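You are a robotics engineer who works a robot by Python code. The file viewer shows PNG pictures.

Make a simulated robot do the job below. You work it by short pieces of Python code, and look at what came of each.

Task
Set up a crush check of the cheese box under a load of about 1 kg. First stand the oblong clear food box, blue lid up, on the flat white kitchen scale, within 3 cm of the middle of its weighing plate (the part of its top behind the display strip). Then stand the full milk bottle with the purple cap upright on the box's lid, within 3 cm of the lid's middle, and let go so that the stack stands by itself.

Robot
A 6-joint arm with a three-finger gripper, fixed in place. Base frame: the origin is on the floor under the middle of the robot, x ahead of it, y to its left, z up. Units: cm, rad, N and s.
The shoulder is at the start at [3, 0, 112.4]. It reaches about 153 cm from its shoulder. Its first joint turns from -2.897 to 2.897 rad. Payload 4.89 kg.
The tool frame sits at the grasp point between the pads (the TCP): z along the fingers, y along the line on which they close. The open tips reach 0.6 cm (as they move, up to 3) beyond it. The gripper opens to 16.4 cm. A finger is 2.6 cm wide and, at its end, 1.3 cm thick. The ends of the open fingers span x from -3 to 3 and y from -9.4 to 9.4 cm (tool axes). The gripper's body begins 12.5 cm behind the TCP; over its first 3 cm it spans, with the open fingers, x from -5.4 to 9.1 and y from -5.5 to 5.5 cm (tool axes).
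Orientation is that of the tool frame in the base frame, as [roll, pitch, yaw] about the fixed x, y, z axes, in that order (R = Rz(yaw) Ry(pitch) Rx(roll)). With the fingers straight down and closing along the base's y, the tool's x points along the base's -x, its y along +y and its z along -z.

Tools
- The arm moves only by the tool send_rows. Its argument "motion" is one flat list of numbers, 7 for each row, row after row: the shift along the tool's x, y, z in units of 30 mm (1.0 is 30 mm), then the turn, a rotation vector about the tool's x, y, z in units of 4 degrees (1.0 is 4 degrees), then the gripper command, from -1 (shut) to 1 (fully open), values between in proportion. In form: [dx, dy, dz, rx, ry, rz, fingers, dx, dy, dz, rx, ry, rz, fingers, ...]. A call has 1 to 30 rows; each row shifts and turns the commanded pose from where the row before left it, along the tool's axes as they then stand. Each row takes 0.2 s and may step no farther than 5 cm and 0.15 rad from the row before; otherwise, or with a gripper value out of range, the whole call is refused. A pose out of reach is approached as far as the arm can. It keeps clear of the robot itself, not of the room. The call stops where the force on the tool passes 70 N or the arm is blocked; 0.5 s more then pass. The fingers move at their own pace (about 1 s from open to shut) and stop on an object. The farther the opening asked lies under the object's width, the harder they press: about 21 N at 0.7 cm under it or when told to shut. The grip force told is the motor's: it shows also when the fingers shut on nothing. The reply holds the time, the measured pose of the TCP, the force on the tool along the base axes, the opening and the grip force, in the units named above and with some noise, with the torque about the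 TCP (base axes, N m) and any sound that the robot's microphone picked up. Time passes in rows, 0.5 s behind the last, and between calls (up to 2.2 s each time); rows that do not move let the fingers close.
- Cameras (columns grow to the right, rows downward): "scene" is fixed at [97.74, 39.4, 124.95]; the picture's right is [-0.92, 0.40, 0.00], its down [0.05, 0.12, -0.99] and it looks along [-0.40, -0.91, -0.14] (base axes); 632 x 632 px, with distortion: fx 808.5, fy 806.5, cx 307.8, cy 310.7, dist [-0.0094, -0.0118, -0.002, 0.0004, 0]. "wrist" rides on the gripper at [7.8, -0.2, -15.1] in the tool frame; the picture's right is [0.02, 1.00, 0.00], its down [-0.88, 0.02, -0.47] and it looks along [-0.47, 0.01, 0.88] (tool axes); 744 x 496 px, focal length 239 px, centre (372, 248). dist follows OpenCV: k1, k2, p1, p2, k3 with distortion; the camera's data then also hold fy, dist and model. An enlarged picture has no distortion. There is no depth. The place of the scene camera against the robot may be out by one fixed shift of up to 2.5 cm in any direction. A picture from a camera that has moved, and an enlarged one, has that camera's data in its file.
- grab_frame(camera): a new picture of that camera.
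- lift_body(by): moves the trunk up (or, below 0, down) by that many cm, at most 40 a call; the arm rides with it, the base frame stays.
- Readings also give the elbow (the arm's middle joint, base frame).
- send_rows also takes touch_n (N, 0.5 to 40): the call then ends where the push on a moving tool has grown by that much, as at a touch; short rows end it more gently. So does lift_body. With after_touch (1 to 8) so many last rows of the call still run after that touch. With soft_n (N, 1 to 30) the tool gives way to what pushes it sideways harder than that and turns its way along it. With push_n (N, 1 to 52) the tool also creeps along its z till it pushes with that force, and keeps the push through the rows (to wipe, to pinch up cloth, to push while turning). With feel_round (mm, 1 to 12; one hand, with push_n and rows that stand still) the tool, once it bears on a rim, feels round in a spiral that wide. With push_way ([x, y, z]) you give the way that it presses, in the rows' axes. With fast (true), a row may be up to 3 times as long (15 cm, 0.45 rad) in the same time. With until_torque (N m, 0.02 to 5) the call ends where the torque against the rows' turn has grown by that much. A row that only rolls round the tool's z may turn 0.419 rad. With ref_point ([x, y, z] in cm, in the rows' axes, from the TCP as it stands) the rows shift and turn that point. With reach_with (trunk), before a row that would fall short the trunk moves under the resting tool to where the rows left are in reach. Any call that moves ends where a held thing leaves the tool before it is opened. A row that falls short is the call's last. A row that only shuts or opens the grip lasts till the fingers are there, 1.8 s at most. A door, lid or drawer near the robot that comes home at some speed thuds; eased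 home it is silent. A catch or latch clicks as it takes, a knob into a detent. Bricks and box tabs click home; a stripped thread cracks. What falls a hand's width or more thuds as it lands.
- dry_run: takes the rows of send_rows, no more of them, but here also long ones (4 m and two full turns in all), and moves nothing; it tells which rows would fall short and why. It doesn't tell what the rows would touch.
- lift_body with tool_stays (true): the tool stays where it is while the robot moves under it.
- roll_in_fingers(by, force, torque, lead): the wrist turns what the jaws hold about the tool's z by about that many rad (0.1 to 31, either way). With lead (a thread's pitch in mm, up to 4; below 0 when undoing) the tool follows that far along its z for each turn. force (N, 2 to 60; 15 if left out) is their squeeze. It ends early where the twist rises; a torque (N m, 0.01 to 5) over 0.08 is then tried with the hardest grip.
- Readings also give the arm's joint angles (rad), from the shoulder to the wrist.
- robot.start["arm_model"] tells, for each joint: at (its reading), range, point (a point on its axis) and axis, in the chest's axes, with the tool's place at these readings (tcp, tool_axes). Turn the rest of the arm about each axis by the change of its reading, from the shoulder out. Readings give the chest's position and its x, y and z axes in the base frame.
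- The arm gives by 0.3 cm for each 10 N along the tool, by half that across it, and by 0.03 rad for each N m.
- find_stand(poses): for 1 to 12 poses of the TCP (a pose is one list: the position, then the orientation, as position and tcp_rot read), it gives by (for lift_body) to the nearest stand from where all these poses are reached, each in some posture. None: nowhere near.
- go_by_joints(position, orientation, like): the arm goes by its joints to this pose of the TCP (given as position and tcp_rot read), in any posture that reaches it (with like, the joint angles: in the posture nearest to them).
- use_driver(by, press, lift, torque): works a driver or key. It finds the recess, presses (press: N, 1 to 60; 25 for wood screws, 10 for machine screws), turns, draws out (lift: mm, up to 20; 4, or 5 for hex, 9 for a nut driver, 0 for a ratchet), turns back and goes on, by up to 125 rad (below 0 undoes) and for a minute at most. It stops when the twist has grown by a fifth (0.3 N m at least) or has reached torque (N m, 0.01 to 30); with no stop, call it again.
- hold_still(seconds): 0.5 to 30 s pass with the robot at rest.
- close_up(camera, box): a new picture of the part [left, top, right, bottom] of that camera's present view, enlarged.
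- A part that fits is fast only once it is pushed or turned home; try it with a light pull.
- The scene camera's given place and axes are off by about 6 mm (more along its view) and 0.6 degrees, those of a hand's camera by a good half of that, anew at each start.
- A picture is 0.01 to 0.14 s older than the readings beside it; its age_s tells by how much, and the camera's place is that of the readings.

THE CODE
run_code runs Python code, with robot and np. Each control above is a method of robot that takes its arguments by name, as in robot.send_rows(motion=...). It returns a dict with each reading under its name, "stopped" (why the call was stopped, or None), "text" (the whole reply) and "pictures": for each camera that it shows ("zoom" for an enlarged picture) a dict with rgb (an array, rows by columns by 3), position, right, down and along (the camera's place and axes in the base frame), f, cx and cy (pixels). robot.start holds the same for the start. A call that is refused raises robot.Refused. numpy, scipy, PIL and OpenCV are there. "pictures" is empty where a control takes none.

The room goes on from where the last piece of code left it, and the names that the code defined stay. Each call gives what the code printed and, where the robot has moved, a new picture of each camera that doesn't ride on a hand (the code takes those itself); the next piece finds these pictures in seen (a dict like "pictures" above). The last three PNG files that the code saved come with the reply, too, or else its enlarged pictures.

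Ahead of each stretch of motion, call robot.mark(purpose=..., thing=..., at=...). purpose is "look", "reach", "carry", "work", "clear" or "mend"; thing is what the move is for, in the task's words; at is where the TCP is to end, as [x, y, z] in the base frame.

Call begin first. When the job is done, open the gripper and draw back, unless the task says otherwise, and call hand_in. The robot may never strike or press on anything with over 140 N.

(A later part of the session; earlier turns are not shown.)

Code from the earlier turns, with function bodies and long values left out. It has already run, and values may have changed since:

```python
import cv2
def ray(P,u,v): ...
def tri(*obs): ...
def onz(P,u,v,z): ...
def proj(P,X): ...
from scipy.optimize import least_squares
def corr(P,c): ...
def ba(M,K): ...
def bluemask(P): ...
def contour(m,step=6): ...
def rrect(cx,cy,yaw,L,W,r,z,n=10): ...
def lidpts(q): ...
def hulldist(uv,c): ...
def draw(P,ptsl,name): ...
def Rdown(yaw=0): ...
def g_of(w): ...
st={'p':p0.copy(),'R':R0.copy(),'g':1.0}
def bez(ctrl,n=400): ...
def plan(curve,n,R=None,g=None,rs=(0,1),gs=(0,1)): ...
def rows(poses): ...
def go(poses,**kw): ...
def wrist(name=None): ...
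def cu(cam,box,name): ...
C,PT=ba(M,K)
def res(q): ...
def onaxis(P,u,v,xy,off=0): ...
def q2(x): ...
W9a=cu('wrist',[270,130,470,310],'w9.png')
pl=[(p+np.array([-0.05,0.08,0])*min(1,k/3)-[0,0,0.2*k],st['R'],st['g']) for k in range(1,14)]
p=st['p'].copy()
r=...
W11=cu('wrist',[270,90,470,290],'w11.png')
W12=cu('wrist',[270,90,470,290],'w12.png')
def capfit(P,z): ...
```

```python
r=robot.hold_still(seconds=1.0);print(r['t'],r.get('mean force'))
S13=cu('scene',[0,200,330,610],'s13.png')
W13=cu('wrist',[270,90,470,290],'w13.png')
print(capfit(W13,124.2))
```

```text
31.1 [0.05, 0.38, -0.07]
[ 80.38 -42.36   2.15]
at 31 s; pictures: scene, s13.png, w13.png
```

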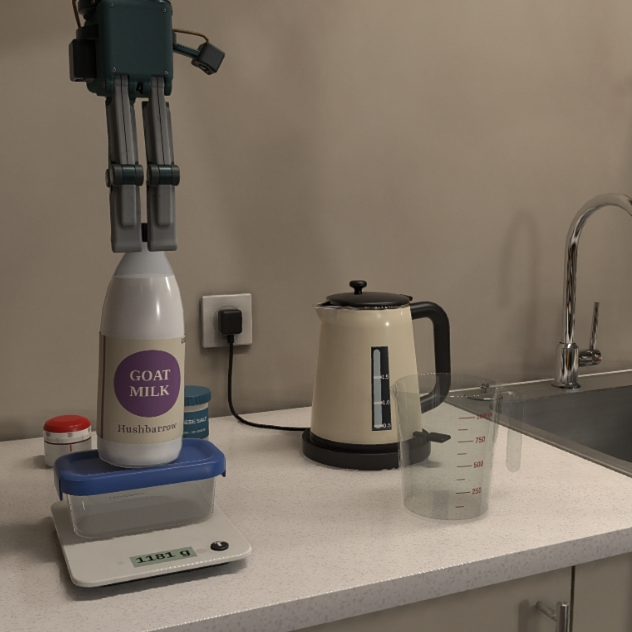

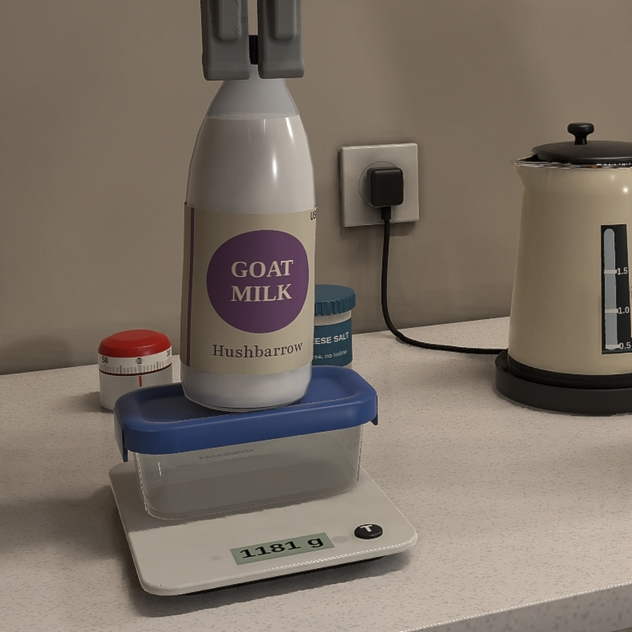

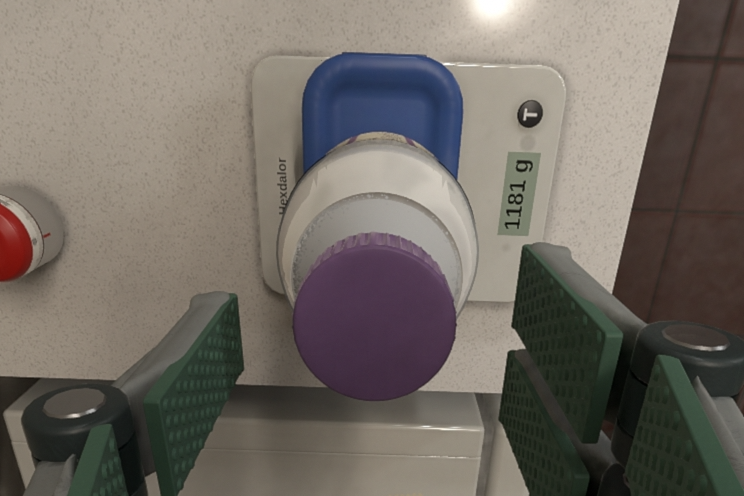

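```python
robot.mark(purpose='clear',thing='milk bottle with the purple cap',at=[76,-28,135])
p=st['p'].copy()
pl=plan(bez([p,p+[0,0,9],[81,-40,135],[76,-28,135]]),11,g=1.0,gs=(0.0,0.8))
r=go(pl)
S14=cu('scene',[0,200,330,610],'s14.png')
W14=wrist('w14.png')
W14a=cu('wrist',[170,130,390,300],'w14a.png')
print(capfit(W14a,124.2))
```

```text
t: 33.8
position: [75.83, -27.97, 135.0]
tcp_rot: [3.141, 0.004, -3.13]
ft_force: [0.0, -0.6, -0.2]
torque: [-0.02, -0.03, 0.0]
width: 16.4
gripper_force: 0.0
joint angles: [0.368, 0.23, 0.0, 1.669, 0.002, 1.567, -0.379]
elbow: [15.61, -5.05, 170.03]
joints allow a turn about the tool's z of: [3.316, -2.618]
trunk travel left (down, up): [-17.0, 22.0]
chest position: [-0.01, 0.05, 112.39]
chest axes: [[1.0, 0.0, 0.0001], [0.0, 1.0, 0.0], [-0.0001, 0.0, 1.0]]
[ 79.94 -41.03   1.59]
at 34 s; pictures: scene, s14.png, w14.png, w14a.png
```

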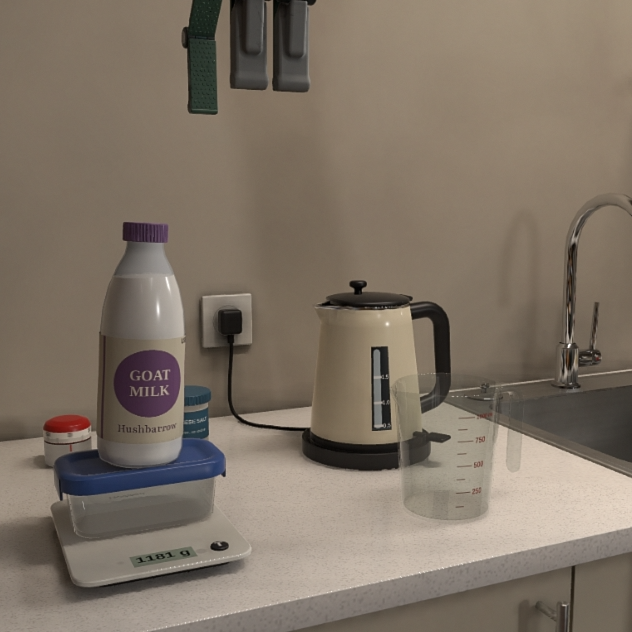

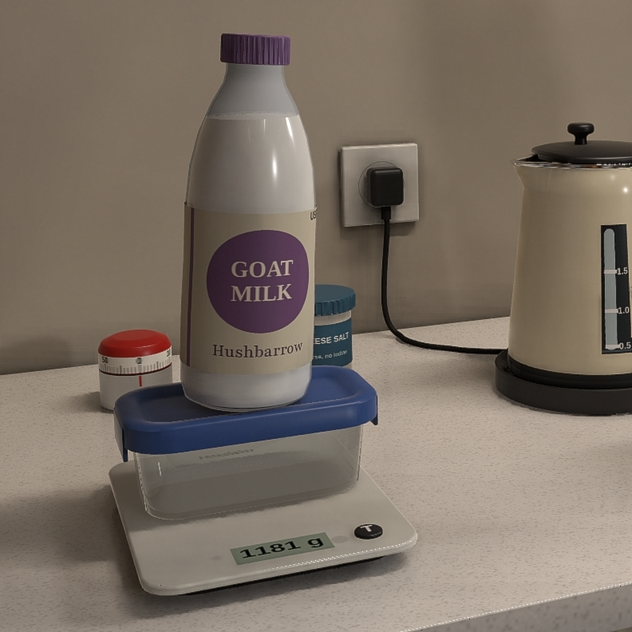

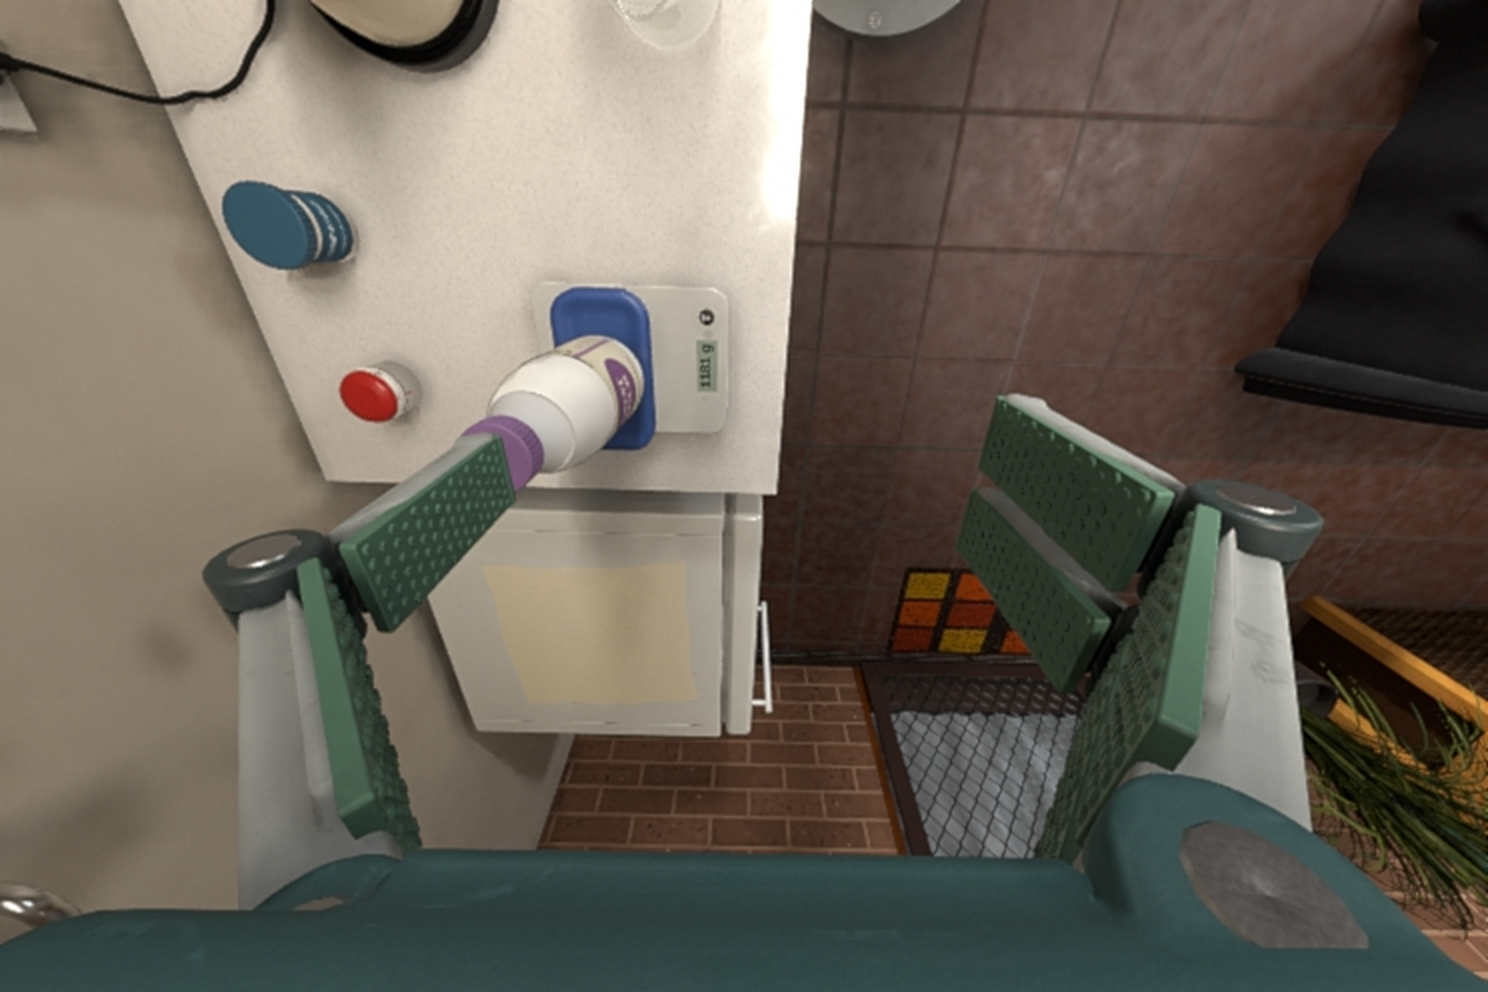

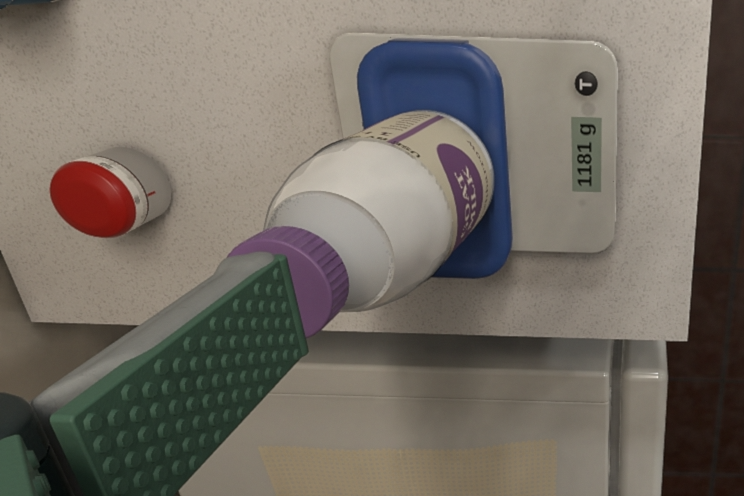

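Request:
hand_in()

```text
Handed in.
```

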